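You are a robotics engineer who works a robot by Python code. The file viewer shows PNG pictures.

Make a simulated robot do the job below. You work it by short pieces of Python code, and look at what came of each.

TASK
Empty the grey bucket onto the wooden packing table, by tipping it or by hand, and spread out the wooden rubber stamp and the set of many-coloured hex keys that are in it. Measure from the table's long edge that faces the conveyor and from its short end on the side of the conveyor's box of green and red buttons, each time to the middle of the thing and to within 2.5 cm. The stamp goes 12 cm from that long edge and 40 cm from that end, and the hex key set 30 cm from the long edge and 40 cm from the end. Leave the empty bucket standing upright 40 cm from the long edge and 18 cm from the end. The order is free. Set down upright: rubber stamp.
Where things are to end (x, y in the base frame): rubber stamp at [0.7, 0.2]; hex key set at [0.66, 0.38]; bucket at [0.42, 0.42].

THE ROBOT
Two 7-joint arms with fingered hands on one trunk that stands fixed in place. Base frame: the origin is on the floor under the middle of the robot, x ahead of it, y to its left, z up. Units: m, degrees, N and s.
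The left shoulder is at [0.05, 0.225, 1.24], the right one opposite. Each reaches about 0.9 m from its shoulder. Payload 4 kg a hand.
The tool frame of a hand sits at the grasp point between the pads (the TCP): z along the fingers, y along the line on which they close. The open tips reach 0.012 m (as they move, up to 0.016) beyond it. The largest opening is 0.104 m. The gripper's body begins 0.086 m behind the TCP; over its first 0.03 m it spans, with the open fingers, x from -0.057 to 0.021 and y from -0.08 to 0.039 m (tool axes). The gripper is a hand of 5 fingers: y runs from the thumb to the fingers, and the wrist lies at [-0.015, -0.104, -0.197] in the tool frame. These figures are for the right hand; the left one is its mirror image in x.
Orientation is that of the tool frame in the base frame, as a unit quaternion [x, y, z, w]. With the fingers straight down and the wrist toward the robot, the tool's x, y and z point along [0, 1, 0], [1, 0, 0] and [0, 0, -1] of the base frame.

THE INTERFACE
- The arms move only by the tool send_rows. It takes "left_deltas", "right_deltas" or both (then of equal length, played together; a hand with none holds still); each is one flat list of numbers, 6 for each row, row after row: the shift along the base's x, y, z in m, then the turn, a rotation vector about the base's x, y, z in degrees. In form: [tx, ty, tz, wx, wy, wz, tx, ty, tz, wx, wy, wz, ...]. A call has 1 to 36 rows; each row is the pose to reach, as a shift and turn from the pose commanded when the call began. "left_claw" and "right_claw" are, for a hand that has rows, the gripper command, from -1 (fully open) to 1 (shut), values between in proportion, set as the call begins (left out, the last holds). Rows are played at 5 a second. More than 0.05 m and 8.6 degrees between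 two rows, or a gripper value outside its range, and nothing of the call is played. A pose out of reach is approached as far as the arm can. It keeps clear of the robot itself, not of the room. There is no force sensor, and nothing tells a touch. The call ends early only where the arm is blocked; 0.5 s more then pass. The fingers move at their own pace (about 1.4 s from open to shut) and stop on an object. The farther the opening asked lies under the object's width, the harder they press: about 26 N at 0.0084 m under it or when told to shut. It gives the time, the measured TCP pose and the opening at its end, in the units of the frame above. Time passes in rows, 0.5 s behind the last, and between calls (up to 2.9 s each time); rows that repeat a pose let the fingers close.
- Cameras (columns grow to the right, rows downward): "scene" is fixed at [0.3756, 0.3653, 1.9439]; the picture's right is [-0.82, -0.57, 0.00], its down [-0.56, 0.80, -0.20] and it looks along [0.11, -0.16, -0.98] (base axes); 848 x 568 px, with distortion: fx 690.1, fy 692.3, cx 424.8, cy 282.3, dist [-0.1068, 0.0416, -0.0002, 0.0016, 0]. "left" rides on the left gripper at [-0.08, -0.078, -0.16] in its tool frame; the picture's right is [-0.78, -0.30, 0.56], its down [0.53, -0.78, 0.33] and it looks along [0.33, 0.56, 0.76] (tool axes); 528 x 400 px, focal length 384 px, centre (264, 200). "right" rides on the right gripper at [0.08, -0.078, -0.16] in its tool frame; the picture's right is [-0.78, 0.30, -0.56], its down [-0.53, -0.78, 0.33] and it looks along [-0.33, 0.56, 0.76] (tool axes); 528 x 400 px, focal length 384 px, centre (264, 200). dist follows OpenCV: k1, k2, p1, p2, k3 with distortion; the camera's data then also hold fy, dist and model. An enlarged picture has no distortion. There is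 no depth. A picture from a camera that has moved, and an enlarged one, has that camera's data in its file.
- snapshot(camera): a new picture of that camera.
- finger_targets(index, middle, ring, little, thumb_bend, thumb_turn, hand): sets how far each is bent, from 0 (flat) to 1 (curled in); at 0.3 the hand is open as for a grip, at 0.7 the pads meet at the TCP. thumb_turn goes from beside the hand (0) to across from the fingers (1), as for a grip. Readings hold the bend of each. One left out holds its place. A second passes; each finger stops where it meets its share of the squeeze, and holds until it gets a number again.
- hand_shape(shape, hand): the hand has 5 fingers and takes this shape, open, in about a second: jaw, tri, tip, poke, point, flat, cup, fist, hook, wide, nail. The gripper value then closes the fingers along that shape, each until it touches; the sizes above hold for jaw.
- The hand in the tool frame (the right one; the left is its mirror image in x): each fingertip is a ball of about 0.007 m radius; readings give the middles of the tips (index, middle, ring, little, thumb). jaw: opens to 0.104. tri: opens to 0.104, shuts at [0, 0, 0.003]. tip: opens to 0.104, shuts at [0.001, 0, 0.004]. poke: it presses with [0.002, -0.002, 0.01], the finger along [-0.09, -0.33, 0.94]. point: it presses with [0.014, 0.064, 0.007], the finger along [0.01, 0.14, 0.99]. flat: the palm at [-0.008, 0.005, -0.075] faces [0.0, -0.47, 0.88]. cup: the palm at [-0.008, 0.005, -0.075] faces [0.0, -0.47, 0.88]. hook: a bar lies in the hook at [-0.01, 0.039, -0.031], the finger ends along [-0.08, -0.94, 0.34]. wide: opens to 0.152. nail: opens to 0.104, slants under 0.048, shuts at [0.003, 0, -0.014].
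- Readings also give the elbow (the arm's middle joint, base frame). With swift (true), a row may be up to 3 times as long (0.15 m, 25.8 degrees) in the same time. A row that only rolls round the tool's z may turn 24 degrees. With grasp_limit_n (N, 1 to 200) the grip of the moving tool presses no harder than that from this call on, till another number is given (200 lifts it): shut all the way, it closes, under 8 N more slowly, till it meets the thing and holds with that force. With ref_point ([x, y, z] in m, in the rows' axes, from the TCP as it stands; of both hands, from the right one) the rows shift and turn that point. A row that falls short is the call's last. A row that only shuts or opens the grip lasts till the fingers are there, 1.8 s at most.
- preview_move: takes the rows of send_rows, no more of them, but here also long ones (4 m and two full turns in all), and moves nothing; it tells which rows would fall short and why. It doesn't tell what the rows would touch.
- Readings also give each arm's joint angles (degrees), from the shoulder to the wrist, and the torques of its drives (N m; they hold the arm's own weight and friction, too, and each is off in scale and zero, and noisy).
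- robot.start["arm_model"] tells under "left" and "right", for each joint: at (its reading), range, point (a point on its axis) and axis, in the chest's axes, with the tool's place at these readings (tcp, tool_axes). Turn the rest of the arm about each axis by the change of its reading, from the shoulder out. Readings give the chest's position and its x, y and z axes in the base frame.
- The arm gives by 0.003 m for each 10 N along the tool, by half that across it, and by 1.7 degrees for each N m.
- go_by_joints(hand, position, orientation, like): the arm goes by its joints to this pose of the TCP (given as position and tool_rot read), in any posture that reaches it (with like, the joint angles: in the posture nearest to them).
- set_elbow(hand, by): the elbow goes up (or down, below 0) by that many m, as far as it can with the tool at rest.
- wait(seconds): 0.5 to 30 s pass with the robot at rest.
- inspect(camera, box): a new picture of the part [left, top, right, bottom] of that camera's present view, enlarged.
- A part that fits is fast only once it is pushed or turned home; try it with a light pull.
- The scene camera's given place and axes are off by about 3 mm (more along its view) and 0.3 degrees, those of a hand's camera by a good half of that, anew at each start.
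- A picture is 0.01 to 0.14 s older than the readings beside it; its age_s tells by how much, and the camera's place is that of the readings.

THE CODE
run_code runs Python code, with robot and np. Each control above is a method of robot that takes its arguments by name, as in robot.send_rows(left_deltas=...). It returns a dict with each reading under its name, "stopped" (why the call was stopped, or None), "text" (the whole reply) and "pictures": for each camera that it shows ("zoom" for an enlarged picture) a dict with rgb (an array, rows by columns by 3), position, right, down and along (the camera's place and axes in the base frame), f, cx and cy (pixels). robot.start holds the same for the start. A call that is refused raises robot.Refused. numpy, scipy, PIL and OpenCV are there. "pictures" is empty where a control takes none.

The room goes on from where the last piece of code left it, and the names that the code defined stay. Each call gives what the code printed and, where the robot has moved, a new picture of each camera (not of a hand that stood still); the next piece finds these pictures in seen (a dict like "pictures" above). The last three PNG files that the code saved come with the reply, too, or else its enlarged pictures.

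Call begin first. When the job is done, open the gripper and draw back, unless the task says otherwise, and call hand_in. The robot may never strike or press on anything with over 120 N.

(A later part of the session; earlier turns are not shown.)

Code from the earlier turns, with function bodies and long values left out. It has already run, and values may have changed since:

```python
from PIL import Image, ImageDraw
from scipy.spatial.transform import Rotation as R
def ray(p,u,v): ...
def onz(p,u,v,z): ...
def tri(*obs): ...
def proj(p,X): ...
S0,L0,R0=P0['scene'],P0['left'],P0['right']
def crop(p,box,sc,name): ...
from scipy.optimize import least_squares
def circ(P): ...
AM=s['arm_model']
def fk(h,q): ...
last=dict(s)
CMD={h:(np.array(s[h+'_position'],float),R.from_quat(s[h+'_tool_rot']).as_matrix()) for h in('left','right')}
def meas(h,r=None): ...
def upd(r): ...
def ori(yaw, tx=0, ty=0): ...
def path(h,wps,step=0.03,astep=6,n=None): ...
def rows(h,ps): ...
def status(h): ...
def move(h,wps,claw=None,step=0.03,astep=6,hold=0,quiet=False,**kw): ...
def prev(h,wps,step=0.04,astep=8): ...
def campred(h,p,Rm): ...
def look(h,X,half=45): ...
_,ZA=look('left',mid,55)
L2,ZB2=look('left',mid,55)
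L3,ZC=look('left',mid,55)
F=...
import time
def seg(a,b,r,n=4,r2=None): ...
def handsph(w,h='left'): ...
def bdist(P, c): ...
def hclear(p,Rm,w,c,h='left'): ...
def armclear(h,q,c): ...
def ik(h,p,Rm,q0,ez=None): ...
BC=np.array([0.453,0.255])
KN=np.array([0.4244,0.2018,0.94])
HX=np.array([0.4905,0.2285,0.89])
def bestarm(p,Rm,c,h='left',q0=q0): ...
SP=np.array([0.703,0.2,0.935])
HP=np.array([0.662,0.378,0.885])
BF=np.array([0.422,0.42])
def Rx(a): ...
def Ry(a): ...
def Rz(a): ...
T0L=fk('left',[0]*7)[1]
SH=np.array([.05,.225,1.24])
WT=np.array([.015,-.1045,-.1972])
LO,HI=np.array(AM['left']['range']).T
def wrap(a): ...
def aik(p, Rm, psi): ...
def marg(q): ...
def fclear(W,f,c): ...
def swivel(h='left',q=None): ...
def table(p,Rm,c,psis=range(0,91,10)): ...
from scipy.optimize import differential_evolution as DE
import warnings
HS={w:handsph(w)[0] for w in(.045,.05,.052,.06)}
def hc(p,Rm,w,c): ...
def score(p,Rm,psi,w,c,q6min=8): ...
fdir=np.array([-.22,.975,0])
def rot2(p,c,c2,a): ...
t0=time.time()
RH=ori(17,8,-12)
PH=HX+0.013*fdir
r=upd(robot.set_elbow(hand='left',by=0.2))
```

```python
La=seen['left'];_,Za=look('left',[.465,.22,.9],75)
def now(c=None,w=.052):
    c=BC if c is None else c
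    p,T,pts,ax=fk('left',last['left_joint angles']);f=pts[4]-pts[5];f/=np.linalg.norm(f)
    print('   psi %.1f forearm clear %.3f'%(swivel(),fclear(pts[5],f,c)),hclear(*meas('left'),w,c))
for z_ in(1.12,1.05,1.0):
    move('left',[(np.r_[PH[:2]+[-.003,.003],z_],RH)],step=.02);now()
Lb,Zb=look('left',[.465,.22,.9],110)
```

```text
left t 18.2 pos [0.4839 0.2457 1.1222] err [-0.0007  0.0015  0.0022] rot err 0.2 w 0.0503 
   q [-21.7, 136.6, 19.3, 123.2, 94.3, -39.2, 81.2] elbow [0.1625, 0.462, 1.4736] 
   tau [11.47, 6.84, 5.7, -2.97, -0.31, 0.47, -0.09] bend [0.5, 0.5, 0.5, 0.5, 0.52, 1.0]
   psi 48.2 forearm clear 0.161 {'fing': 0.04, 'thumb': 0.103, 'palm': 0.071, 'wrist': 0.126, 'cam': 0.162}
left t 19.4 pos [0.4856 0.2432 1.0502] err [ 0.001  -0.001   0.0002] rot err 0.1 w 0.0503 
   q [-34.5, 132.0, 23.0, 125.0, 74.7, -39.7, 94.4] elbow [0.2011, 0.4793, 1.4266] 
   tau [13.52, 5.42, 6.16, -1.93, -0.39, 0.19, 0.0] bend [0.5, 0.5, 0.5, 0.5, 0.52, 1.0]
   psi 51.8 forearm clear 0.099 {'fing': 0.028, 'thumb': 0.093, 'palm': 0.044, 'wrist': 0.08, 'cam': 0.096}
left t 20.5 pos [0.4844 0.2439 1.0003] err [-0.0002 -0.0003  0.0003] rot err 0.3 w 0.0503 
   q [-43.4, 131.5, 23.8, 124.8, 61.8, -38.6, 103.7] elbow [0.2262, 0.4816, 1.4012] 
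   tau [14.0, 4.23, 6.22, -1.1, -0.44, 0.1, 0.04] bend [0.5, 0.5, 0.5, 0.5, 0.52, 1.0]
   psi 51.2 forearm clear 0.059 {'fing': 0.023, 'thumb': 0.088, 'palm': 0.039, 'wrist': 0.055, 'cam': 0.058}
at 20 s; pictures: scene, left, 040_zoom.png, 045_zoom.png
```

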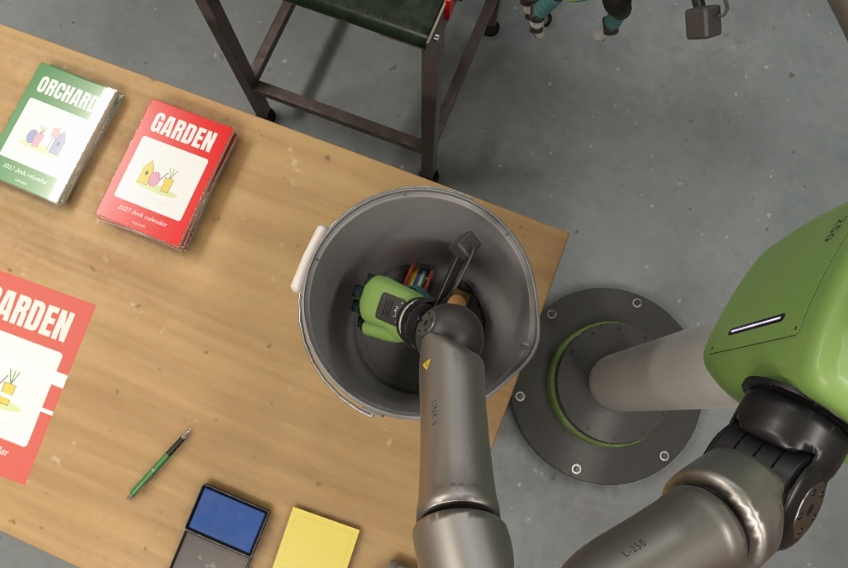

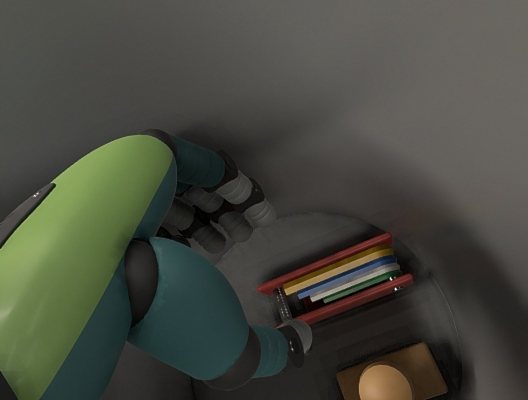

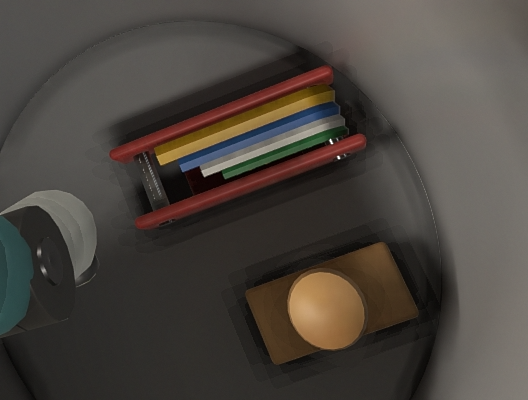

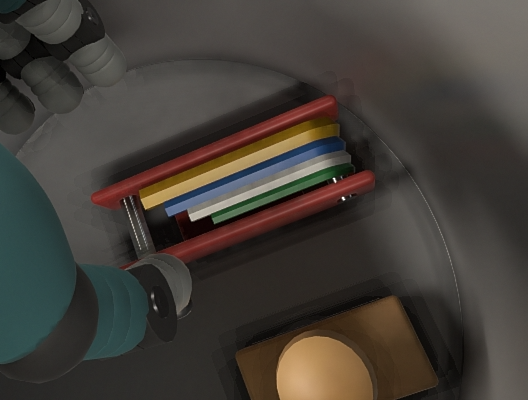

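```python
F2={'hexFarL':[(Za,111,153),(Zb,92,197)],'hexFarR':[(Za,331,69),(Zb,333,99)],'hexNearR':[(Za,364,137),(Zb,371,174)],'yellowtip':[(Za,161,165),(Zb,146,210)],
'knob':[(Za,326,310),(Zb,324,382)],'st1':[(Za,247,291),(Zb,237,352)],'st3':[(Za,387,242),(Zb,396,296)],'st4':[(Za,418,316),(Zb,439,387)]}
for k,o in F2.items():print(k,*tri(*o),'| all',*tri(*(o+F[k])))
arcs=[(ZB2,[(122,400),(116,330),(125,250),(160,165),(210,100),(270,53),(340,24),(490,13)]),(ZA,[(385,108),(415,160),(433,215),(441,270)]),(ZC,[(0,35),(50,5),(385,85),(415,140),(433,195),(441,255)]),
(Za,[(0,145),(40,80),(100,38),(190,19),(260,28),(400,135),(425,185),(440,250),(441,290)]),(Zb,[(20,150),(130,70),(200,59),(270,72),(390,155),(430,210),(455,270),(462,320)])]
def f(x):return [np.linalg.norm(onz(p,u,v,x[2])[:2]-x[:2])-x[3] for p,l in arcs for u,v in l]
o=least_squares(f,[.454,.255,.88,.102]);print(o.x,np.std(o.fun))
def psi_for_q2(p,Rm,q2):
    for psi in np.arange(20,80,1.):
        if aik(p,Rm,psi)[0][2][1]<q2:return psi
for sh in(0.005,0.013):
 for yaw in(14,18):
  for tx in(8,11):
   for ty in(-12,-9,-6):
    p=HX+sh*fdir;p[2]=.896;Rm=ori(yaw,tx,ty);h=hclear(p,Rm,.05,BC)
    print(sh,yaw,tx,ty,h['fing'],h['cam'],[round(fclear(*aik(p,Rm,psi_for_q2(p,Rm,q2))[1:],BC),3) for q2 in(131.5,138,145)])
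```

```text
hexFarL [0.4917 0.28   0.9226] [0.0001, 0.0001] | all [0.4941 0.2836 0.9091] [0.0013, 0.0011, 0.0011, 0.001, 0.0023]
hexFarR [0.513  0.1823 0.921 ] [0.0009, 0.0009] | all [0.5157 0.1818 0.9117] [0.0013, 0.0014, 0.0005, 0.0009, 0.0017]
hexNearR [0.4839 0.1759 0.9222] [0.0009, 0.0009] | all [0.485  0.1754 0.9153] [0.0009, 0.001, 0.0008, 0.0013]
yellowtip [0.484  0.2595 0.9202] [0.0, 0.0] | all [0.4863 0.2617 0.9089] [0.0014, 0.001, 0.0008, 0.0006, 0.002]
knob [0.4223 0.2042 0.9439] [0.0008, 0.0008] | all [0.4236 0.2034 0.9581] [0.0012, 0.0006, 0.0008, 0.0012]
st1 [0.4311 0.234  0.9158] [0.0007, 0.0007] | all [0.4317 0.2356 0.9039] [0.0017, 0.0009, 0.0016, 0.0014]
st3 [0.4439 0.1705 0.7052] [0.0009, 0.0009] | all [0.4443 0.1766 0.9062] [0.0016, 0.0012, 0.0009, 0.0011]
st4 [0.4141 0.1706 0.8954] [0.0004, 0.0004] | all [0.416  0.171  0.9066] [0.0012, 0.001, 0.0017, 0.0012]
[0.4546 0.256  0.8817 0.102 ] 0.001530053298768363
0.005 14 8 -12 0.009 0.021 [-0.006, 0.007, 0.018]
0.005 14 8 -9 0.008 0.011 [-0.001, 0.013, 0.024]
0.005 14 8 -6 0.008 0.002 [0.002, 0.018, 0.03]
0.005 14 11 -12 0.007 0.025 [-0.001, 0.012, 0.023]
0.005 14 11 -9 0.006 0.015 [0.003, 0.018, 0.03]
0.005 14 11 -6 0.006 0.005 [0.007, 0.022, 0.036]
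0.005 18 8 -12 0.01 0.018 [-0.005, 0.008, 0.019]
0.005 18 8 -9 0.009 0.009 [0.0, 0.014, 0.025]
0.005 18 8 -6 0.009 -0.001 [0.003, 0.019, 0.031]
0.005 18 11 -12 0.008 0.022 [-0.001, 0.012, 0.024]
0.005 18 11 -9 0.008 0.012 [0.005, 0.018, 0.03]
0.005 18 11 -6 0.007 0.002 [0.008, 0.024, 0.037]
0.013 14 8 -12 0.009 0.028 [-0.008, 0.003, 0.013]
0.013 14 8 -9 0.01 0.019 [-0.004, 0.009, 0.019]
0.013 14 8 -6 0.01 0.009 [0.001, 0.014, 0.026]
0.013 14 11 -12 0.007 0.033 [-0.005, 0.008, 0.018]
0.013 14 11 -9 0.008 0.023 [0.001, 0.014, 0.025]
0.013 14 11 -6 0.009 0.013 [0.006, 0.02, 0.032]
0.013 18 8 -12 0.011 0.026 [-0.007, 0.004, 0.014]
0.013 18 8 -9 0.012 0.016 [-0.003, 0.01, 0.021]
0.013 18 8 -6 0.011 0.007 [0.002, 0.016, 0.027]
0.013 18 11 -12 0.009 0.03 [-0.003, 0.008, 0.019]
0.013 18 11 -9 0.01 0.02 [0.002, 0.015, 0.026]
0.013 18 11 -6 0.009 0.01 [0.007, 0.02, 0.033]
at 20 s; pictures: none, as the robot has not moved
```

```python
HX=np.array([0.4897,0.2293,0.9]);RH=ori(16,10,-9);PH=HX+0.012*fdir
def knobclear(p,Rm,w=.05):
    S=handsph(w)[0];P=p+S[:,:3]@Rm.T;K=np.c_[np.full(len(P),.4236),np.full(len(P),.203),np.clip(P[:,2],.9,.95)]
    return round(float((np.linalg.norm(P-K,axis=1)-S[:,3]-.015).min()),3)
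print([knobclear(np.r_[PH[:2],z_],RH) for z_ in(.97,.95,.93,.91,.895)])
def elbow_up(q2t=145):
    p,Rm=CMD['left'];psi=psi_for_q2(p,Rm,q2t);q=aik(p,Rm,psi)[0][2]
    dz=fk('left',q)[2][3][2]-fk('left',last['left_joint angles'])[2][3][2]
    if dz>0.003:r=upd(robot.set_elbow(hand='left',by=float(dz)))
    status('left');now()
move('left',[(np.r_[PH[:2],0.955],RH)],step=.025);now()
elbow_up()
Lc,Zc=look('left',[.48,.23,.92],110)
def overlay(pic,pts,name,lines=()):
    im=Image.fromarray(pic['rgb']);sc=2 if im.width<600 else 1;im=im.resize((im.width*sc,im.height*sc),Image.BICUBIC);d=ImageDraw.Draw(im)
    for u,v in proj(pic,np.array(pts))*sc:d.ellipse([u-3,v-3,u+3,v+3],outline=(0,255,255),width=2)
    for l in lines:d.line([tuple(x) for x in proj(pic,np.array(l))*sc],fill=(255,0,255))
    im.save(name)
def tips(h='left'):
    p,Rm=meas(h);return p+np.array(last[h+'_fingertips'])@Rm.T
HXC=[[0.4941,0.2836,0.9091],[0.5157,0.1818,0.9117],[0.485,0.1754,0.912],[0.4637,0.2768,0.909]]
overlay(Lc,list(tips())+HXC,'ov.png');print(tips())
```

```text
[0.026, 0.021, 0.018, 0.017, 0.017]
left t 21.3 pos [0.4887 0.2418 0.9554] err [0.0016 0.0008 0.0004] rot err 0.1 w 0.0503 
   q [-51.8, 135.3, 25.4, 121.0, 58.4, -38.1, 105.8] elbow [0.2623, 0.4628, 1.3828] 
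   tau [13.78, 3.39, 5.56, -0.97, -0.39, -0.01, -0.12] bend [0.5, 0.5, 0.5, 0.5, 0.52, 1.0]
   psi 48.3 forearm clear 0.045 {'fing': 0.015, 'thumb': 0.081, 'palm': 0.031, 'wrist': 0.053, 'cam': 0.03}
left t 22.3 pos [0.4884 0.2419 0.9555] err [0.0013 0.0009 0.0005] rot err 0.2 w 0.0503 
   q [-47.0, 144.9, 15.8, 121.1, 54.7, -29.0, 116.9] elbow [0.274, 0.4234, 1.4244] 
   tau [15.4, 4.03, 4.76, -2.23, -0.16, -0.07, -0.05] bend [0.5, 0.5, 0.5, 0.5, 0.52, 1.0]
   psi 36.1 forearm clear 0.052 {'fing': 0.015, 'thumb': 0.081, 'palm': 0.031, 'wrist': 0.052, 'cam': 0.03}
[[0.521  0.2438 0.9472]
 [0.5162 0.2594 0.9449]
 [0.5132 0.2764 0.9458]
 [0.5124 0.2931 0.9544]
 [0.4561 0.2335 0.958 ]]
at 22 s; pictures: scene, left, ov.png
```

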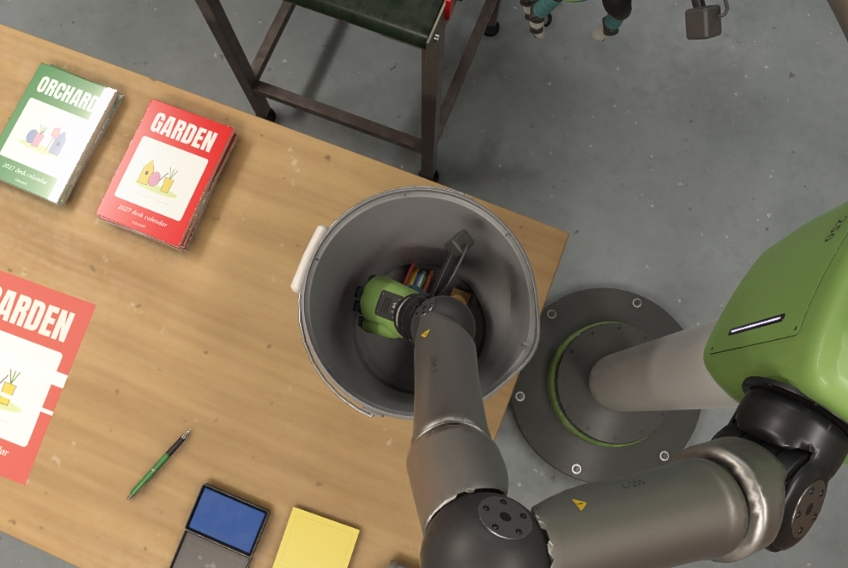

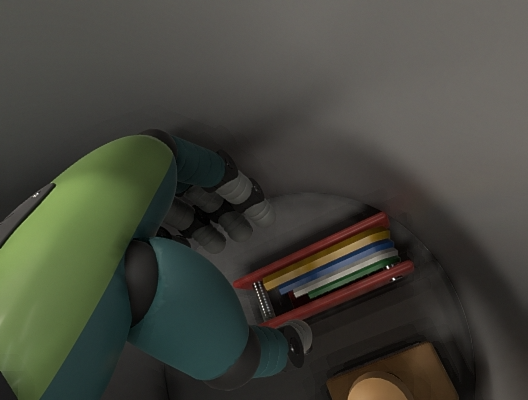

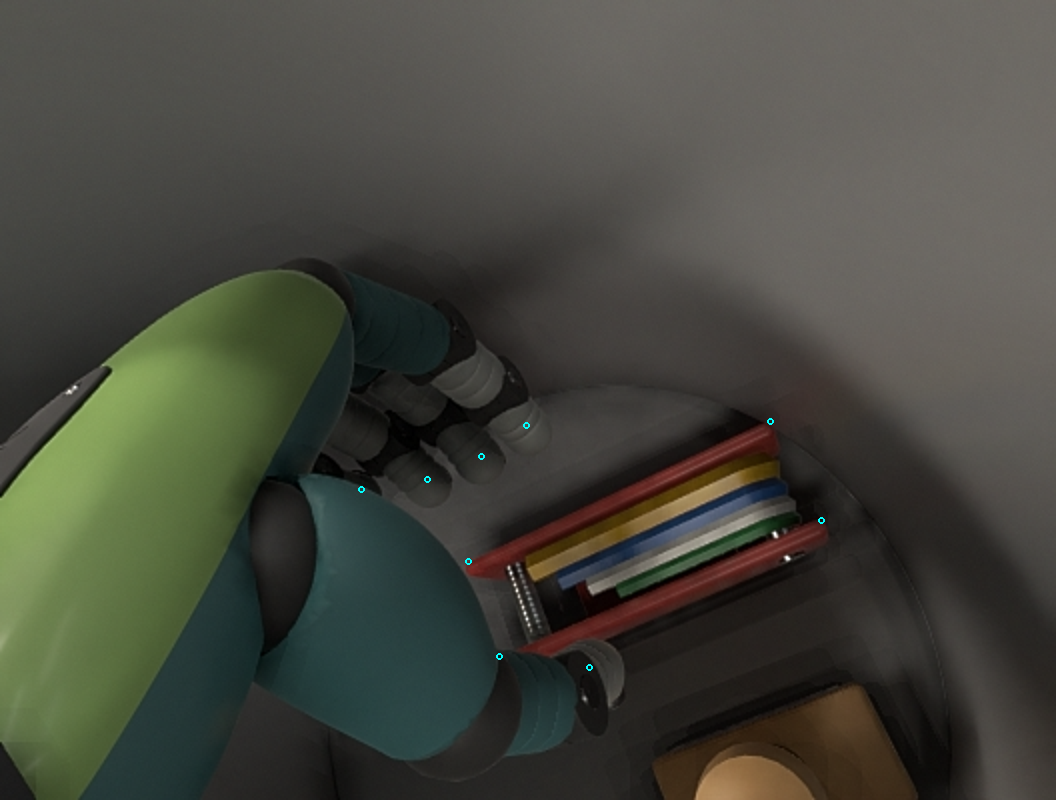

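```python
PH=PH+np.array([-.001,0,0])
move('left',[(np.r_[PH[:2],0.925],RH)],step=.04);now();elbow_up()
move('left',[(np.r_[PH[:2],0.906],RH)],step=.04);now();elbow_up()
Ld,Zd=look('left',[.485,.235,.90],110)
print(tips())
```

```text
left t 23.0 pos [0.4862 0.24   0.927 ] err [ 0.0001 -0.001   0.002 ] rot err 0.2 w 0.0503 
   q [-54.4, 139.8, 21.4, 119.9, 50.4, -34.1, 115.8] elbow [0.283, 0.4436, 1.3817] 
   tau [15.22, 2.96, 4.91, -0.99, -0.39, -0.15, 0.01] bend [0.5, 0.5, 0.5, 0.5, 0.52, 1.0]
   psi 42.4 forearm clear 0.033 {'fing': 0.015, 'thumb': 0.076, 'palm': 0.031, 'wrist': 0.043, 'cam': 0.022}
left t 23.6 pos [0.4863 0.2402 0.927 ] err [ 0.0002 -0.0008  0.002 ] rot err 0.2 w 0.0503 
   q [-52.5, 143.9, 17.5, 120.0, 48.0, -30.7, 121.5] elbow [0.2887, 0.4243, 1.3992] 
   tau [15.66, 2.26, 4.44, -1.36, -0.38, -0.03, -0.03] bend [0.5, 0.5, 0.5, 0.5, 0.52, 1.0]
   psi 37.2 forearm clear 0.037 {'fing': 0.014, 'thumb': 0.076, 'palm': 0.031, 'wrist': 0.044, 'cam': 0.023}
left t 24.2 pos [0.4849 0.2411 0.9065] err [-0.0012  0.0001  0.0005] rot err 0.1 w 0.0503 
   q [-57.4, 140.9, 20.8, 118.8, 45.4, -33.4, 120.5] elbow [0.2939, 0.4396, 1.3703] 
   tau [14.66, 2.55, 4.92, -1.42, -0.37, -0.23, 0.0] bend [0.5, 0.5, 0.5, 0.5, 0.52, 1.0]
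   psi 40.8 forearm clear 0.023 {'fing': 0.013, 'thumb': 0.075, 'palm': 0.029, 'wrist': 0.04, 'cam': 0.022}
left t 25.0 pos [0.4868 0.2416 0.9065] err [0.0007 0.0006 0.0005] rot err 0.2 w 0.0503 
   q [-56.6, 142.8, 19.0, 118.7, 44.3, -31.8, 123.2] elbow [0.2955, 0.431, 1.3789] 
   tau [15.33, 3.28, 3.91, -0.91, -0.17, 0.0, -0.06] bend [0.5, 0.5, 0.5, 0.5, 0.52, 1.0]
   psi 38.4 forearm clear 0.026 {'fing': 0.011, 'thumb': 0.075, 'palm': 0.027, 'wrist': 0.041, 'cam': 0.022}
[[0.5194 0.2435 0.8982]
 [0.5146 0.2591 0.8959]
 [0.5116 0.2761 0.8968]
 [0.5108 0.2928 0.9054]
 [0.4545 0.2332 0.909 ]]
at 25 s; pictures: scene, left, 057_zoom.png
```

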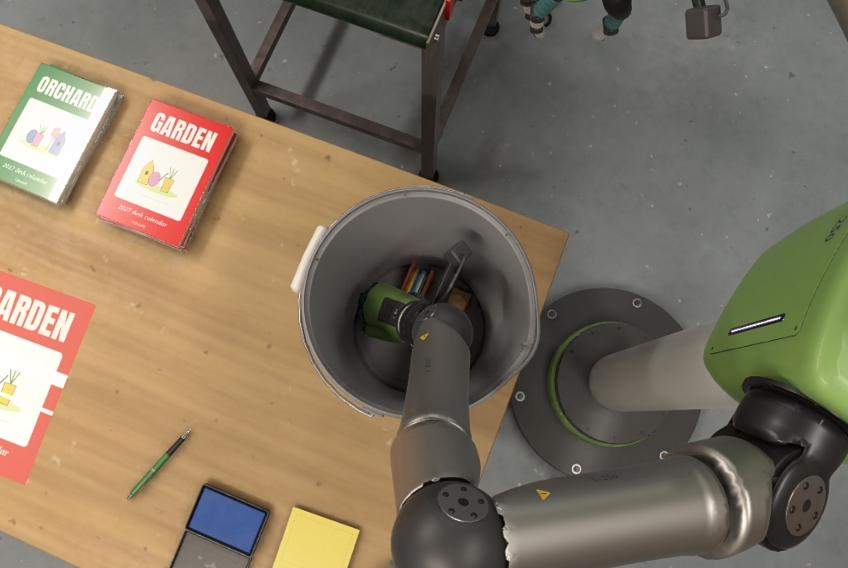

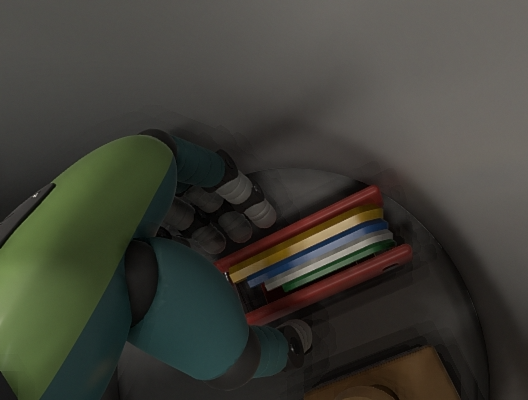

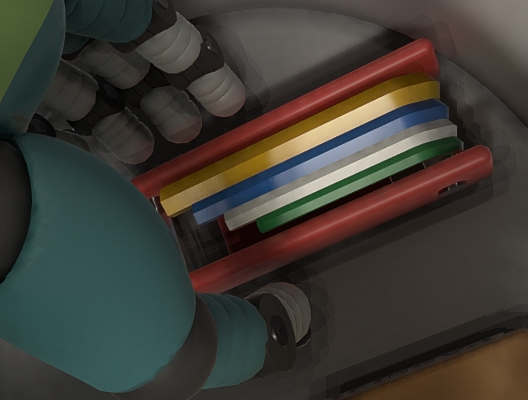

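```python
for k,o in {'hexFarR':(Zd,428,40),'hexNearR':(Zd,486,148),'yellowtip':(Zd,170,217)}.items():
    print(k,*tri(o,*F2[k],*F[k]))
arcs2=arcs+[(Ld,[(270,168),(300,168),(340,176),(410,212),(450,260),(477,320),(490,380)])]
def f(x):return [np.linalg.norm(onz(p,u,v,x[2])[:2]-x[:2])-x[3] for p,l in arcs2 for u,v in l]
o=least_squares(f,[.454,.255,.88,.102]);print(o.x,np.std(o.fun))
im=np.clip((Zd['rgb']/255.)**.6*255*1.15,0,255).astype(np.uint8);Zg=dict(Zd);Zg['rgb']=im
nr=np.array([0.4835,0.1754]);nl=np.array([0.4615,0.2768])
overlay(Zg,list(tips()),'ov.png',[[np.r_[nr,z_],np.r_[nl,z_]] for z_ in(.87,.88,.89,.90,.91)])
```

```text
hexFarR [0.5158 0.1815 0.9106] [0.0005, 0.0011, 0.0016, 0.0004, 0.0008, 0.0018]
hexNearR [0.4851 0.1751 0.9137] [0.0008, 0.0006, 0.0013, 0.0007, 0.0013]
yellowtip [0.4861 0.2617 0.9076] [0.0015, 0.001, 0.0012, 0.0008, 0.0007, 0.0023]
[0.4539 0.2564 0.8808 0.1026] 0.0015134494439989518
at 25 s; pictures: ov.png
```

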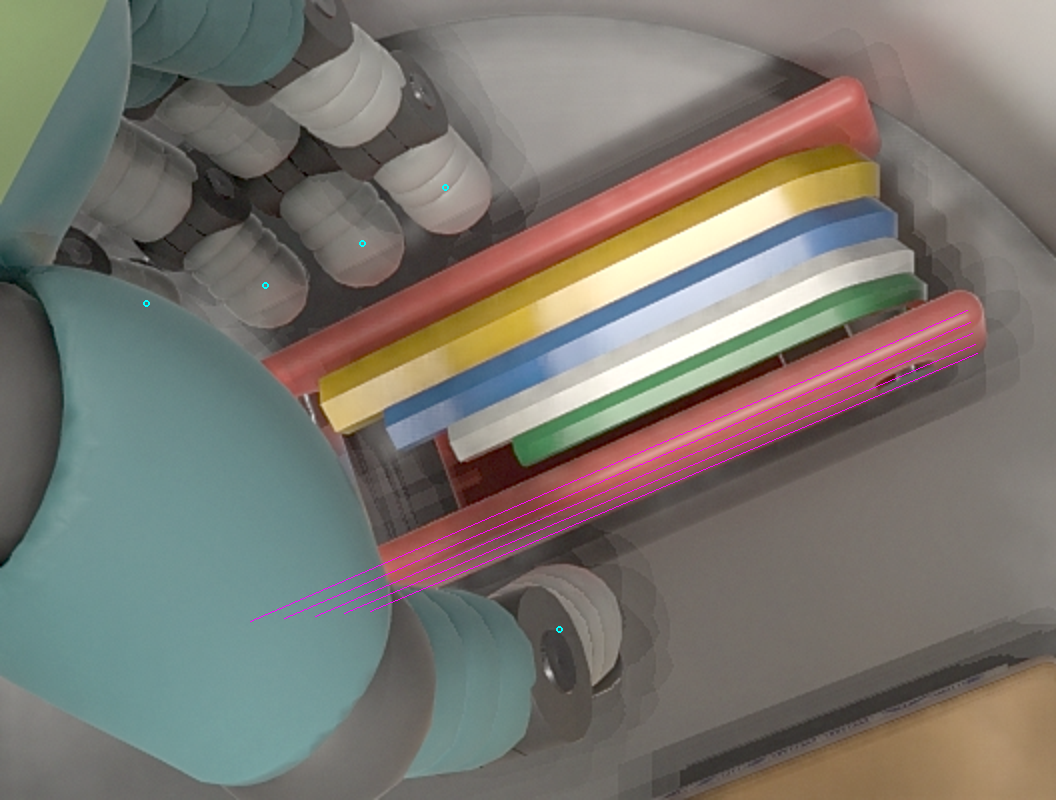

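```python
move('left',[(np.r_[PH[:2],0.898],RH)],step=.04);now()
r=upd(robot.finger_targets(index=.7,middle=.7,ring=.7,thumb_bend=.7,hand='left'));status('left');now();print(tips())
r=upd(robot.wait(seconds=.5));status('left');print(last['left_fingertips'])
Le,Ze=look('left',[.485,.235,.90],110)
```

```text
left t 25.6 pos [0.4886 0.2424 0.9019] err [0.0025 0.0014 0.0039] rot err 0.3 w 0.0499 
   q [-58.4, 141.5, 20.7, 118.2, 43.5, -33.3, 122.3] elbow [0.2969, 0.4413, 1.3704] 
   tau [11.63, 2.34, 3.24, 1.05, 0.02, 0.08, -0.04] bend [0.5, 0.51, 0.5, 0.5, 0.52, 1.0]
   psi 40.2 forearm clear 0.022 {'fing': 0.009, 'thumb': 0.076, 'palm': 0.025, 'wrist': 0.041, 'cam': 0.022}
left t 26.7 pos [0.4882 0.2406 0.9038] err [ 0.0021 -0.0004  0.0058] rot err 0.7 w 0.0312 
   q [-58.1, 141.3, 20.7, 118.5, 43.2, -33.5, 122.4] elbow [0.2945, 0.4353, 1.3717] 
   tau [9.7, 2.38, 2.31, -0.87, 0.17, -0.16, 0.01] bend [0.52, 0.53, 0.52, 0.5, 0.69, 1.0]
   psi 40.4 forearm clear 0.022 {'fing': 0.01, 'thumb': 0.074, 'palm': 0.027, 'wrist': 0.041, 'cam': 0.019}
[[0.5141 0.238  0.894 ]
 [0.5114 0.2578 0.8916]
 [0.5084 0.2745 0.8927]
 [0.5124 0.2923 0.9035]
 [0.4698 0.2348 0.9011]]
left t 27.2 pos [0.4883 0.2405 0.9039] err [ 0.0022 -0.0005  0.0059] rot err 0.7 w 0.0311 
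   q [-58.1, 141.3, 20.8, 118.5, 43.2, -33.6, 122.4] elbow [0.2945, 0.4353, 1.3717] 
   tau [9.96, 2.69, 2.13, -0.28, 0.17, -0.09, 0.08] bend [0.51, 0.52, 0.52, 0.5, 0.69, 1.0]
[[-0.008, 0.0257, 0.0071], [0.012, 0.0284, 0.006], [0.0285, 0.0294, 0.0021], [0.0426, 0.0359, -0.0123], [0.0008, -0.0186, 0.0062]]
at 27 s; pictures: scene, left, 063_zoom.png
```

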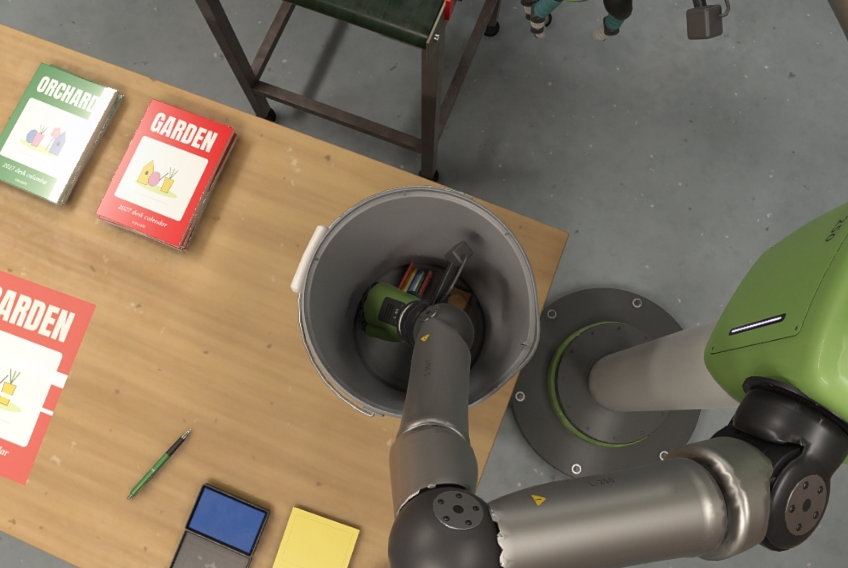

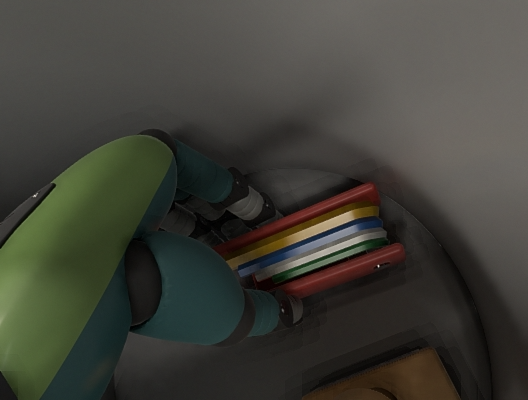

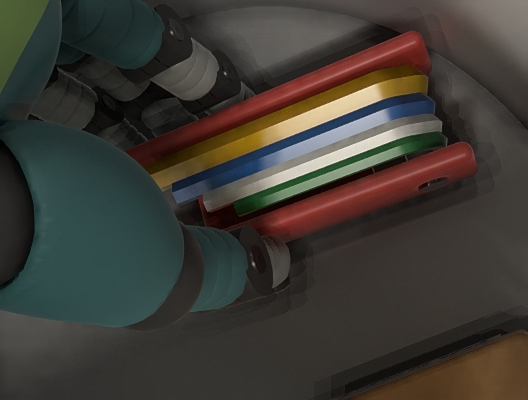

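```python
move('left',[(np.r_[PH[:2],0.915],RH)],step=.009);now();print(last['left_fingertips'])
move('left',[(np.r_[PH[:2]+[-.002,.005],0.96],RH)],step=.012);now();print(last['left_fingertips'])
Lf,Zf=look('left',[.485,.235,.96],110)
```

```text
left t 28.1 pos [0.4865 0.242  0.9137] err [ 0.0004  0.001  -0.0013] rot err 0.1 w 0.0322 
   q [-56.7, 139.4, 22.1, 119.3, 48.0, -34.5, 117.2] elbow [0.2878, 0.4484, 1.3699] 
   tau [16.95, 3.5, 5.74, -0.96, -0.34, 0.08, 0.0] bend [0.54, 0.52, 0.52, 0.5, 0.66, 1.0]
   psi 42.8 forearm clear 0.026 {'fing': 0.012, 'thumb': 0.077, 'palm': 0.028, 'wrist': 0.042, 'cam': 0.023}
[[-0.0074, 0.0237, 0.008], [0.0125, 0.0285, 0.0079], [0.0285, 0.0294, 0.0021], [0.0429, 0.0353, -0.0127], [0.0046, -0.022, 0.0053]]
left t 29.3 pos [0.484  0.2461 0.9601] err [-0.0001  0.0001  0.0001] rot err 0.1 w 0.0312 
   q [-49.3, 135.6, 23.0, 121.9, 58.9, -36.8, 106.0] elbow [0.2535, 0.4631, 1.3933] 
   tau [15.2, 4.49, 6.65, -1.97, -0.31, 0.07, -0.1] bend [0.53, 0.5, 0.52, 0.5, 0.69, 1.0]
   psi 46.9 forearm clear 0.046 {'fing': 0.017, 'thumb': 0.086, 'palm': 0.032, 'wrist': 0.048, 'cam': 0.036}
[[-0.0086, 0.0236, 0.0077], [0.0129, 0.0284, 0.0091], [0.0285, 0.0294, 0.0021], [0.0429, 0.0353, -0.0127], [0.0064, -0.0202, 0.0052]]
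at 29 s; pictures: scene, left, 068_zoom.png
```

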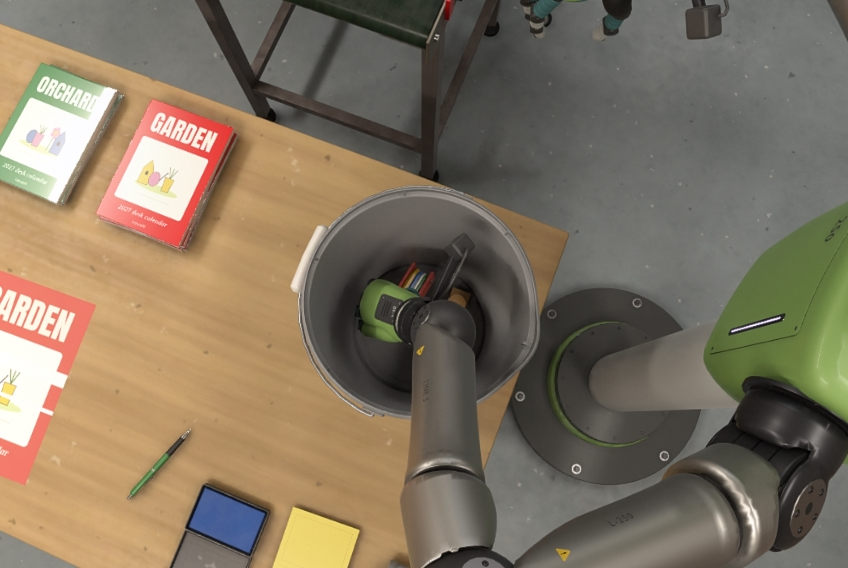

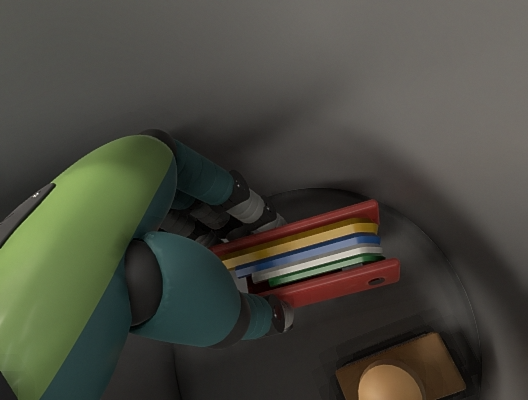

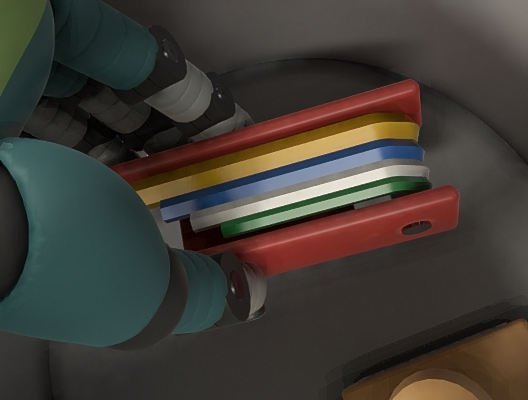

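```python
r=upd(robot.wait(seconds=2));print(last['left_fingertips'],last['left_gripper_width'])
Lg,Zg=look('left',[.485,.235,.96],110)
Image.fromarray(np.hstack([Zf['rgb'],Zg['rgb']])).save('cmp.png')
```

```text
[[-0.0086, 0.0236, 0.0077], [0.0129, 0.0284, 0.0091], [0.0285, 0.0294, 0.0021], [0.0429, 0.0353, -0.0127], [0.0064, -0.0202, 0.0052]] 0.0312
at 31 s; pictures: scene, cmp.png
```

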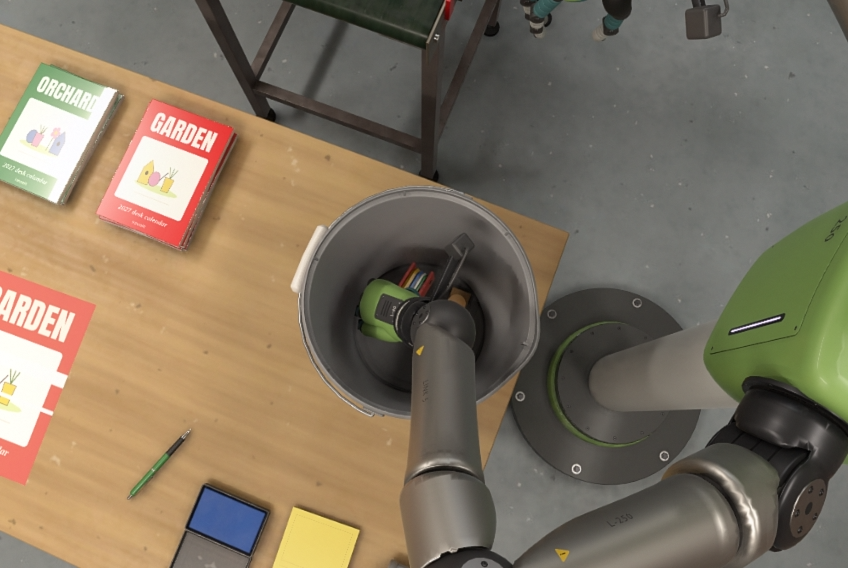

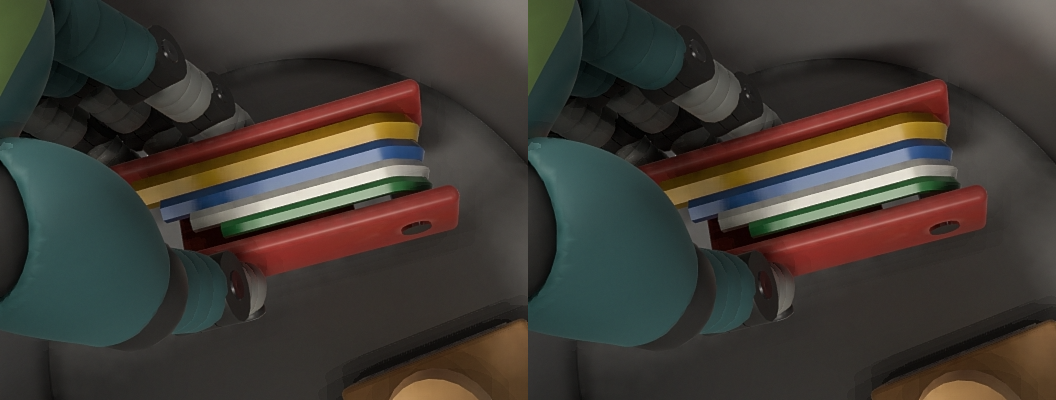

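```python
move('left',[([0.482,0.255,1.03],RH),([0.48,0.26,1.20],RH)],step=.02);now();print(last['left_fingertips'])
move('left',[([0.46,0.50,1.20],RH)],step=.02);now();print(last['left_fingertips'])
pt,Rt=meas('left');Lh,Zh=look('left',pt+Rt@[-.025,0,0],110)
Sh=robot.snapshot(camera='scene')['pictures']['scene'];u,v=proj(Sh,pt)[0]
Zsh=robot.inspect(camera='scene',box=[int(u-90),int(min(v-70,447)),int(u+90),int(min(v-70,447))+120])['pictures']['zoom']
```

```text
left t 34.3 pos [0.4798 0.2599 1.2017] err [-0.0002 -0.0001  0.0017] rot err 0.1 w 0.0312 
   q [-17.9, 131.0, 30.0, 116.1, 107.3, -57.8, 65.7] elbow [0.1406, 0.4826, 1.46] 
   tau [11.11, 7.96, 6.7, -4.32, -0.46, 0.71, -0.01] bend [0.52, 0.5, 0.52, 0.5, 0.69, 1.0]
   psi 59.2 forearm clear 0.243 {'fing': 0.079, 'thumb': 0.137, 'palm': 0.133, 'wrist': 0.196, 'cam': 0.239}
[[-0.008, 0.025, 0.0076], [0.0128, 0.0284, 0.0112], [0.0285, 0.0294, 0.0021], [0.0429, 0.0353, -0.0127], [0.0052, -0.0191, 0.0051]]
left t 37.4 pos [0.4605 0.5021 1.1994] err [ 0.0005  0.0021 -0.0006] rot err 0.2 w 0.0312 
   q [3.3, 101.8, 13.6, 97.3, 100.0, -76.9, 28.5] elbow [0.0649, 0.5693, 1.3162] 
   tau [8.28, 15.48, 9.54, -1.12, -0.11, 0.93, 0.11] bend [0.52, 0.5, 0.52, 0.5, 0.69, 1.0]
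   psi 92.8 forearm clear 0.267 {'fing': 0.113, 'thumb': 0.108, 'palm': 0.174, 'wrist': 0.214, 'cam': 0.231}
[[-0.008, 0.025, 0.0076], [0.0128, 0.0284, 0.0112], [0.0285, 0.0294, 0.0021], [0.0429, 0.0353, -0.0127], [0.0052, -0.0191, 0.0051]]
at 37 s; pictures: scene, left, 077_zoom.png, 079_zoom.png
```

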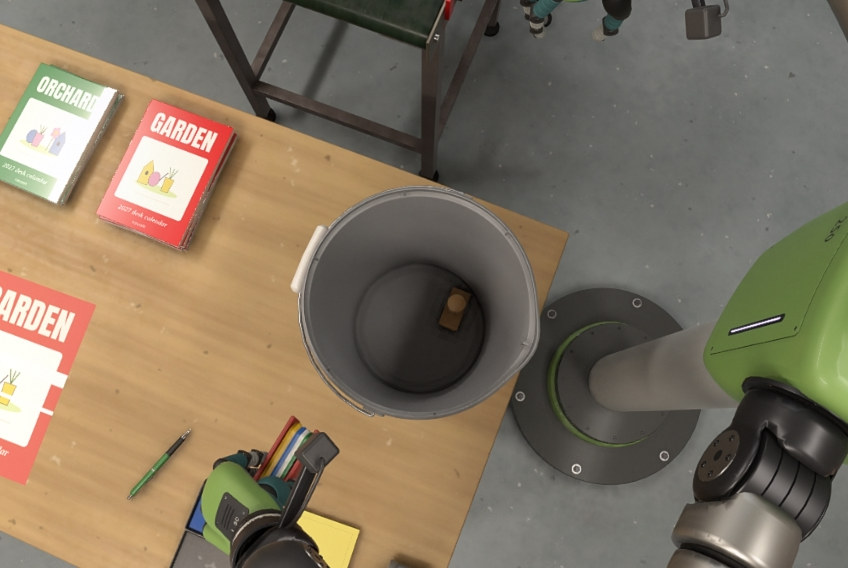

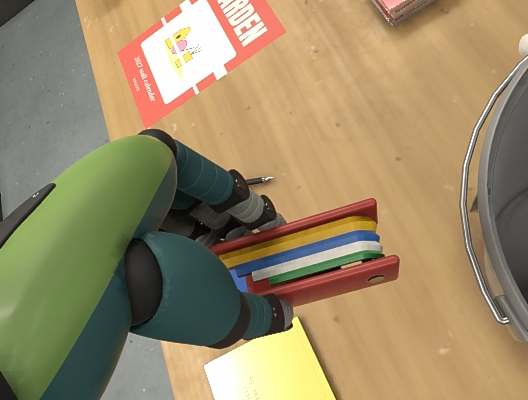

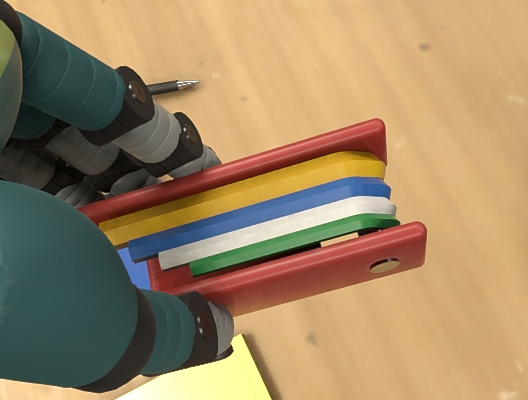

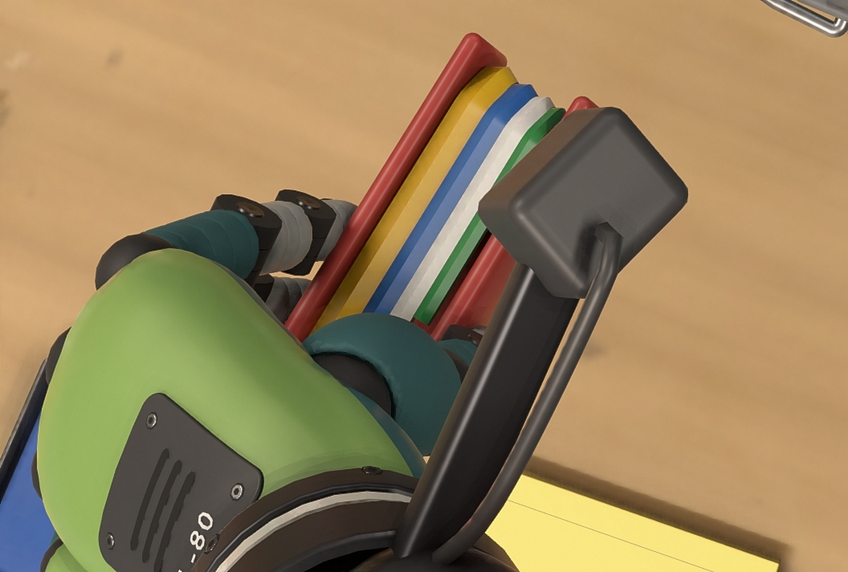

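```python
Md=[onz(Zd,428,40,.9105),onz(Zd,486,148,.9105),onz(Zd,260,232,.907),onz(Zd,228,230,.907),onz(Zd,198,224,.907),onz(Zd,170,217,.907),onz(Zd,452,188,.8975)]
Md.append(Md[1]*[1,1,0]+[0,0,.8865]);Md=np.array(Md)
obs=np.array([(381,121),(423,224),(192,276),(161,271),(132,261),(103,249),(385,265),(424,262)],float)
C0=np.array([0.4897,0.2293,0.8975])
pg,Rg=np.array([0.4868,0.2416,0.9039]),RH
pt,Rt=meas('left')
def f(x):
    P=(Md-C0)@R.from_rotvec(x[3:]).as_matrix().T+C0+x[:3]-pg+pt
    return (proj(Zh,P)-obs).ravel()
o=least_squares(f,np.zeros(6));print(o.x[:3],o.fun.round(1))
Rrel=R.from_rotvec(o.x[3:]).as_matrix()
e=np.array([.978,.208,0]);fd=np.array([-.208,.978,0])
print('long axis',Rrel@fd,'across',Rrel@e,'up',Rrel@[0,0,1])
cen_t=Rt.T@(C0+o.x[:3]-pg);Ht=Rt.T@Rrel@np.stack([e,fd,[0,0,1.]],1);print(cen_t,Ht)
print('tips in hex frame',(np.array(last['left_fingertips'])-cen_t)@Ht)
print('pen tip',tri((L0,333,144),(L3,29,70),(Lh,274,178)))
print('poster corners',tri((L0,228,87),(Lh,143,124),(La,33,178)),tri((Lh,287,30),(La,159,101),(L2,52,134)))
```

```text
[-0.001   0.0064 -0.0043] [ 2.   2.6  0.6 -1.5 -1.3 -0.5 -1.5 -1.1 -0.9 -0.2  2.   2.1 -0.1  2.2 -0.7 -3.5]
long axis [-0.0822  0.9855  0.1479] across [ 0.9622  0.1171 -0.2455] up [ 0.2593 -0.1222  0.958 ]
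[-0.0043  0.0022  0.0113] [[-0.1121  0.9338 -0.3395]
 [ 0.989   0.1375  0.0518]
 [ 0.0951 -0.33   -0.9392]]
tips in hex frame [[ 0.0226  0.001   0.0059]
 [ 0.024   0.0197 -0.0043]
 [ 0.0224  0.0375 -0.0011]
 [ 0.0252  0.0566  0.0082]
 [-0.0227  0.008   0.0015]]
pen tip (array([0.6534, 0.5896, 0.8758]), [0.0011, 0.0015, 0.0015])
poster corners (array([0.8137, 0.8077, 0.8862]), [0.0027, 0.0053, 0.0039]) (array([0.8273, 0.4866, 1.0149]), [0.0437, 0.0487, 0.0788])
at 37 s; pictures: none, as the robot has not moved
```

```python
BC=np.array([0.454,0.2555]);HT=np.array([0.662,0.379,0.891])
for tx,ty in((-3,-20),(3,-20),(-3,-26)):
  for yaw in(-60,-50,-40,-30,-20,-10,0):
    Rm=ori(yaw,tx,ty);p=HT-Rm@cen_t;h=hclear(p,Rm,.05,BC);out=[]
    for psi in(50,70,90,110,130):
        qs,W,f_=aik(p,Rm,psi)
        if qs:out.append(round(fclear(W,f_,BC),3))
    print(tx,ty,yaw,'D %.3f'%np.linalg.norm(W-SH),h['cam'],h['wrist'],out,[q.round() for q in aik(p,Rm,90)[0] if marg(q)>0])
```

```text
-3 -20 -60 D 0.716 0.07 0.133 [] []
-3 -20 -50 D 0.694 0.053 0.122 [] []
-3 -20 -40 D 0.671 0.036 0.11 [0.037, 0.04, 0.037, 0.028, 0.017] [array([ 72.,  39., -82.,  27., 132., -70., -60.]), array([ 72.,  39., -82.,  27., -48.,  70., 120.])]
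-3 -20 -30 D 0.646 0.019 0.095 [0.059, 0.062, 0.058, 0.051, 0.038] [array([ 69.,  47., -80.,  44., 128., -57., -45.]), array([ 69.,  47., -80.,  44., -52.,  57., 135.])]
-3 -20 -20 D 0.621 0.004 0.08 [0.061, 0.063, 0.061, 0.055, 0.042] [array([ 67.,  53., -78.,  55., 120., -47., -30.]), array([ 67.,  53., -78.,  55., -60.,  47., 150.])]
-3 -20 -10 D 0.597 -0.011 0.059 [0.051, 0.053, 0.053, 0.048, 0.037] [array([ 65.,  56., -77.,  64., 109., -39., -11.]), array([ 65.,  56., -77.,  64., -71.,  39., 169.])]
-3 -20 0 D 0.575 -0.022 0.037 [0.034, 0.037, 0.036, 0.033, 0.025] [array([ 63.,  59., -76.,  72.,  92., -34.,  12.]), array([  63.,   59.,  -76.,   72.,  -88.,   34., -168.])]
3 -20 -60 D 0.719 0.066 0.131 [] []
3 -20 -50 D 0.700 0.052 0.122 [] []
3 -20 -40 D 0.680 0.039 0.112 [0.005, 0.005, 0.003, -0.002, -0.01] [array([ 75.,  31., -83.,  14., 128., -77., -62.]), array([ 75.,  31., -83.,  14., -52.,  77., 118.])]
3 -20 -30 D 0.658 0.026 0.099 [0.046, 0.048, 0.045, 0.035, 0.021] [array([ 72.,  43., -82.,  37., 124., -64., -44.]), array([ 72.,  43., -82.,  37., -56.,  64., 136.])]
3 -20 -20 D 0.636 0.013 0.086 [0.056, 0.058, 0.054, 0.046, 0.032] [array([ 70.,  49., -81.,  49., 119., -54., -29.]), array([ 70.,  49., -81.,  49., -61.,  54., 151.])]
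3 -20 -10 D 0.614 0.003 0.069 [0.054, 0.054, 0.052, 0.046, 0.033] [array([ 68.,  53., -79.,  58., 110., -46., -13.]), array([ 68.,  53., -79.,  58., -70.,  46., 167.])]
3 -20 0 D 0.592 -0.006 0.049 [0.042, 0.043, 0.042, 0.037, 0.026] [array([ 67.,  56., -78.,  66.,  98., -41.,   7.])]
-3 -26 -60 D 0.737 0.088 0.148 [] []
-3 -26 -50 D 0.714 0.073 0.138 [] []
-3 -26 -40 D 0.690 0.056 0.125 [] []
-3 -26 -30 D 0.664 0.04 0.111 [0.051, 0.055, 0.051, 0.044, 0.032] [array([ 70.,  43., -80.,  32., 134., -65., -49.]), array([ 70.,  43., -80.,  32., -46.,  65., 131.])]
-3 -26 -20 D 0.638 0.023 0.095 [0.066, 0.069, 0.067, 0.061, 0.047] [array([ 67.,  50., -78.,  48., 129., -52., -35.]), array([ 67.,  50., -78.,  48., -51.,  52., 145.])]
-3 -26 -10 D 0.611 0.007 0.076 [0.063, 0.065, 0.065, 0.06, 0.048] [array([ 64.,  55., -76.,  59., 120., -41., -19.]), array([ 64.,  55., -76.,  59., -60.,  41., 161.])]
-3 -26 0 D 0.586 -0.007 0.054 [0.049, 0.052, 0.052, 0.048, 0.039] [array([ 61.,  59., -74.,  68., 105., -34.,   3.])]
at 37 s; pictures: none, as the robot has not moved
```

```python
RP=ori(-35,-3,-21);PP=HT-RP@cen_t;print(PP)
WA=(np.array([0.50,0.53,1.10]),ori(0,3,-15))
WB=(np.array([0.58,0.50,1.0]),ori(-25,-3,-21))
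WC=(PP+[0,0.01,0.04],RP)
for p,Rm in path('left',[WA,WB,WC],step=.05,astep=15):
    print(p.round(3),min(hclear(p,Rm,.05,BC).values()),[(psi,[q.round().astype(int).tolist() for q in aik(p,Rm,psi)[0] if marg(q)>0 and q[5]<0]) for psi in(100,125)])
prev('left',[WA,WB,WC,(PP,RP)],step=.03,astep=6)
```

```text
[0.6644 0.3872 0.8999]
[0.473 0.51  1.167] 0.102 [(100, [[-12, 94, 30, 96, 96, -76, 22]]), (125, [[35, 75, 0, 96, 80, -95, 21]])]
[0.487 0.52  1.133] 0.105 [(100, [[117, 89, -102, 92, 98, -71, 13], [-63, 91, 78, 92, 98, -71, 13]]), (125, [[27, 73, 5, 92, 81, -90, 12]])]
[0.5  0.53 1.1 ] 0.114 [(100, [[40, 87, -29, 88, 101, -67, 3]]), (125, [[23, 70, 6, 88, 83, -85, 3]])]
[0.527 0.52  1.067] 0.11 [(100, [[53, 81, -45, 81, 106, -65, -9]]), (125, [[30, 67, -3, 81, 87, -82, -7]])]
[0.553 0.51  1.033] 0.113 [(100, [[59, 75, -53, 71, 112, -66, -22]]), (125, [[38, 63, -13, 71, 91, -80, -19]])]
[0.58 0.5  1.  ] 0.108 [(100, [[63, 67, -59, 59, 118, -69, -36]]), (125, [[46, 58, -22, 59, 96, -81, -33]])]
[0.608 0.466 0.98 ] 0.081 [(100, [[66, 61, -63, 54, 118, -68, -39]]), (125, [[51, 53, -29, 54, 95, -79, -35]])]
[0.636 0.431 0.96 ] 0.059 [(100, [[68, 54, -67, 47, 119, -68, -42]]), (125, [[56, 47, -35, 47, 95, -78, -39]])]
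[0.664 0.397 0.94 ] 0.043 [(100, [[71, 45, -70, 37, 121, -69, -48]]), (125, [[62, 41, -40, 37, 96, -77, -45]])]
16 left hand would fall short: row 9, 10, 11, 12, 13, 14, 15, 16 (row 9: joint 1, 5 at its end (1 is at the shoulder); short by 0.005 m and 1.0 degrees; another posture of the arm reaches the last pose)
left fingertips at the last pose, as now bent (base frame): [[0.68, 0.364, 0.897], [0.693, 0.378, 0.887], [0.705, 0.392, 0.89], [0.719, 0.404, 0.898], [0.652, 0.4, 0.893]]
at 37 s; pictures: scene
```

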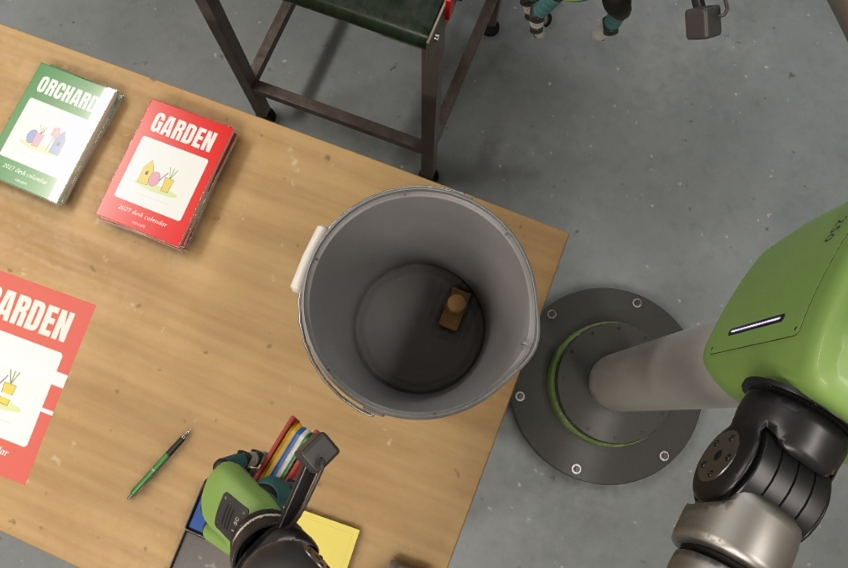

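```python
r=upd(robot.set_elbow(hand='left',by=-0.15));status('left');now();print(last['left_fingertips'])
prev('left',[WA,WB,WC,(PP,RP)],step=.03,astep=6)
```

```text
left t 39.8 pos [0.4608 0.502  1.1996] err [ 0.0008  0.002  -0.0004] rot err 0.2 w 0.0312 
   q [-63.7, 93.9, 90.5, 97.4, 90.1, -88.5, 29.6] elbow [0.0911, 0.5768, 1.2579] 
   tau [9.86, 6.03, 7.76, 0.24, 0.02, 0.87, -0.03] bend [0.52, 0.5, 0.52, 0.5, 0.69, 1.0]
   psi 107.7 forearm clear 0.258 {'fing': 0.113, 'thumb': 0.108, 'palm': 0.174, 'wrist': 0.214, 'cam': 0.231}
[[-0.008, 0.025, 0.0076], [0.0128, 0.0284, 0.0112], [0.0285, 0.0294, 0.0021], [0.0429, 0.0353, -0.0127], [0.0052, -0.0191, 0.0051]]
16 left hand would fall short: row 9, 10, 11, 12, 13, 14, 15, 16 (row 9: joint 1, 5 at its end (1 is at the shoulder); short by 0.005 m and 1.0 degrees; another posture of the arm reaches the last pose)
left fingertips at the last pose, as now bent (base frame): [[0.68, 0.364, 0.897], [0.693, 0.378, 0.887], [0.705, 0.392, 0.89], [0.719, 0.404, 0.898], [0.652, 0.4, 0.893]]
at 40 s; pictures: scene
```

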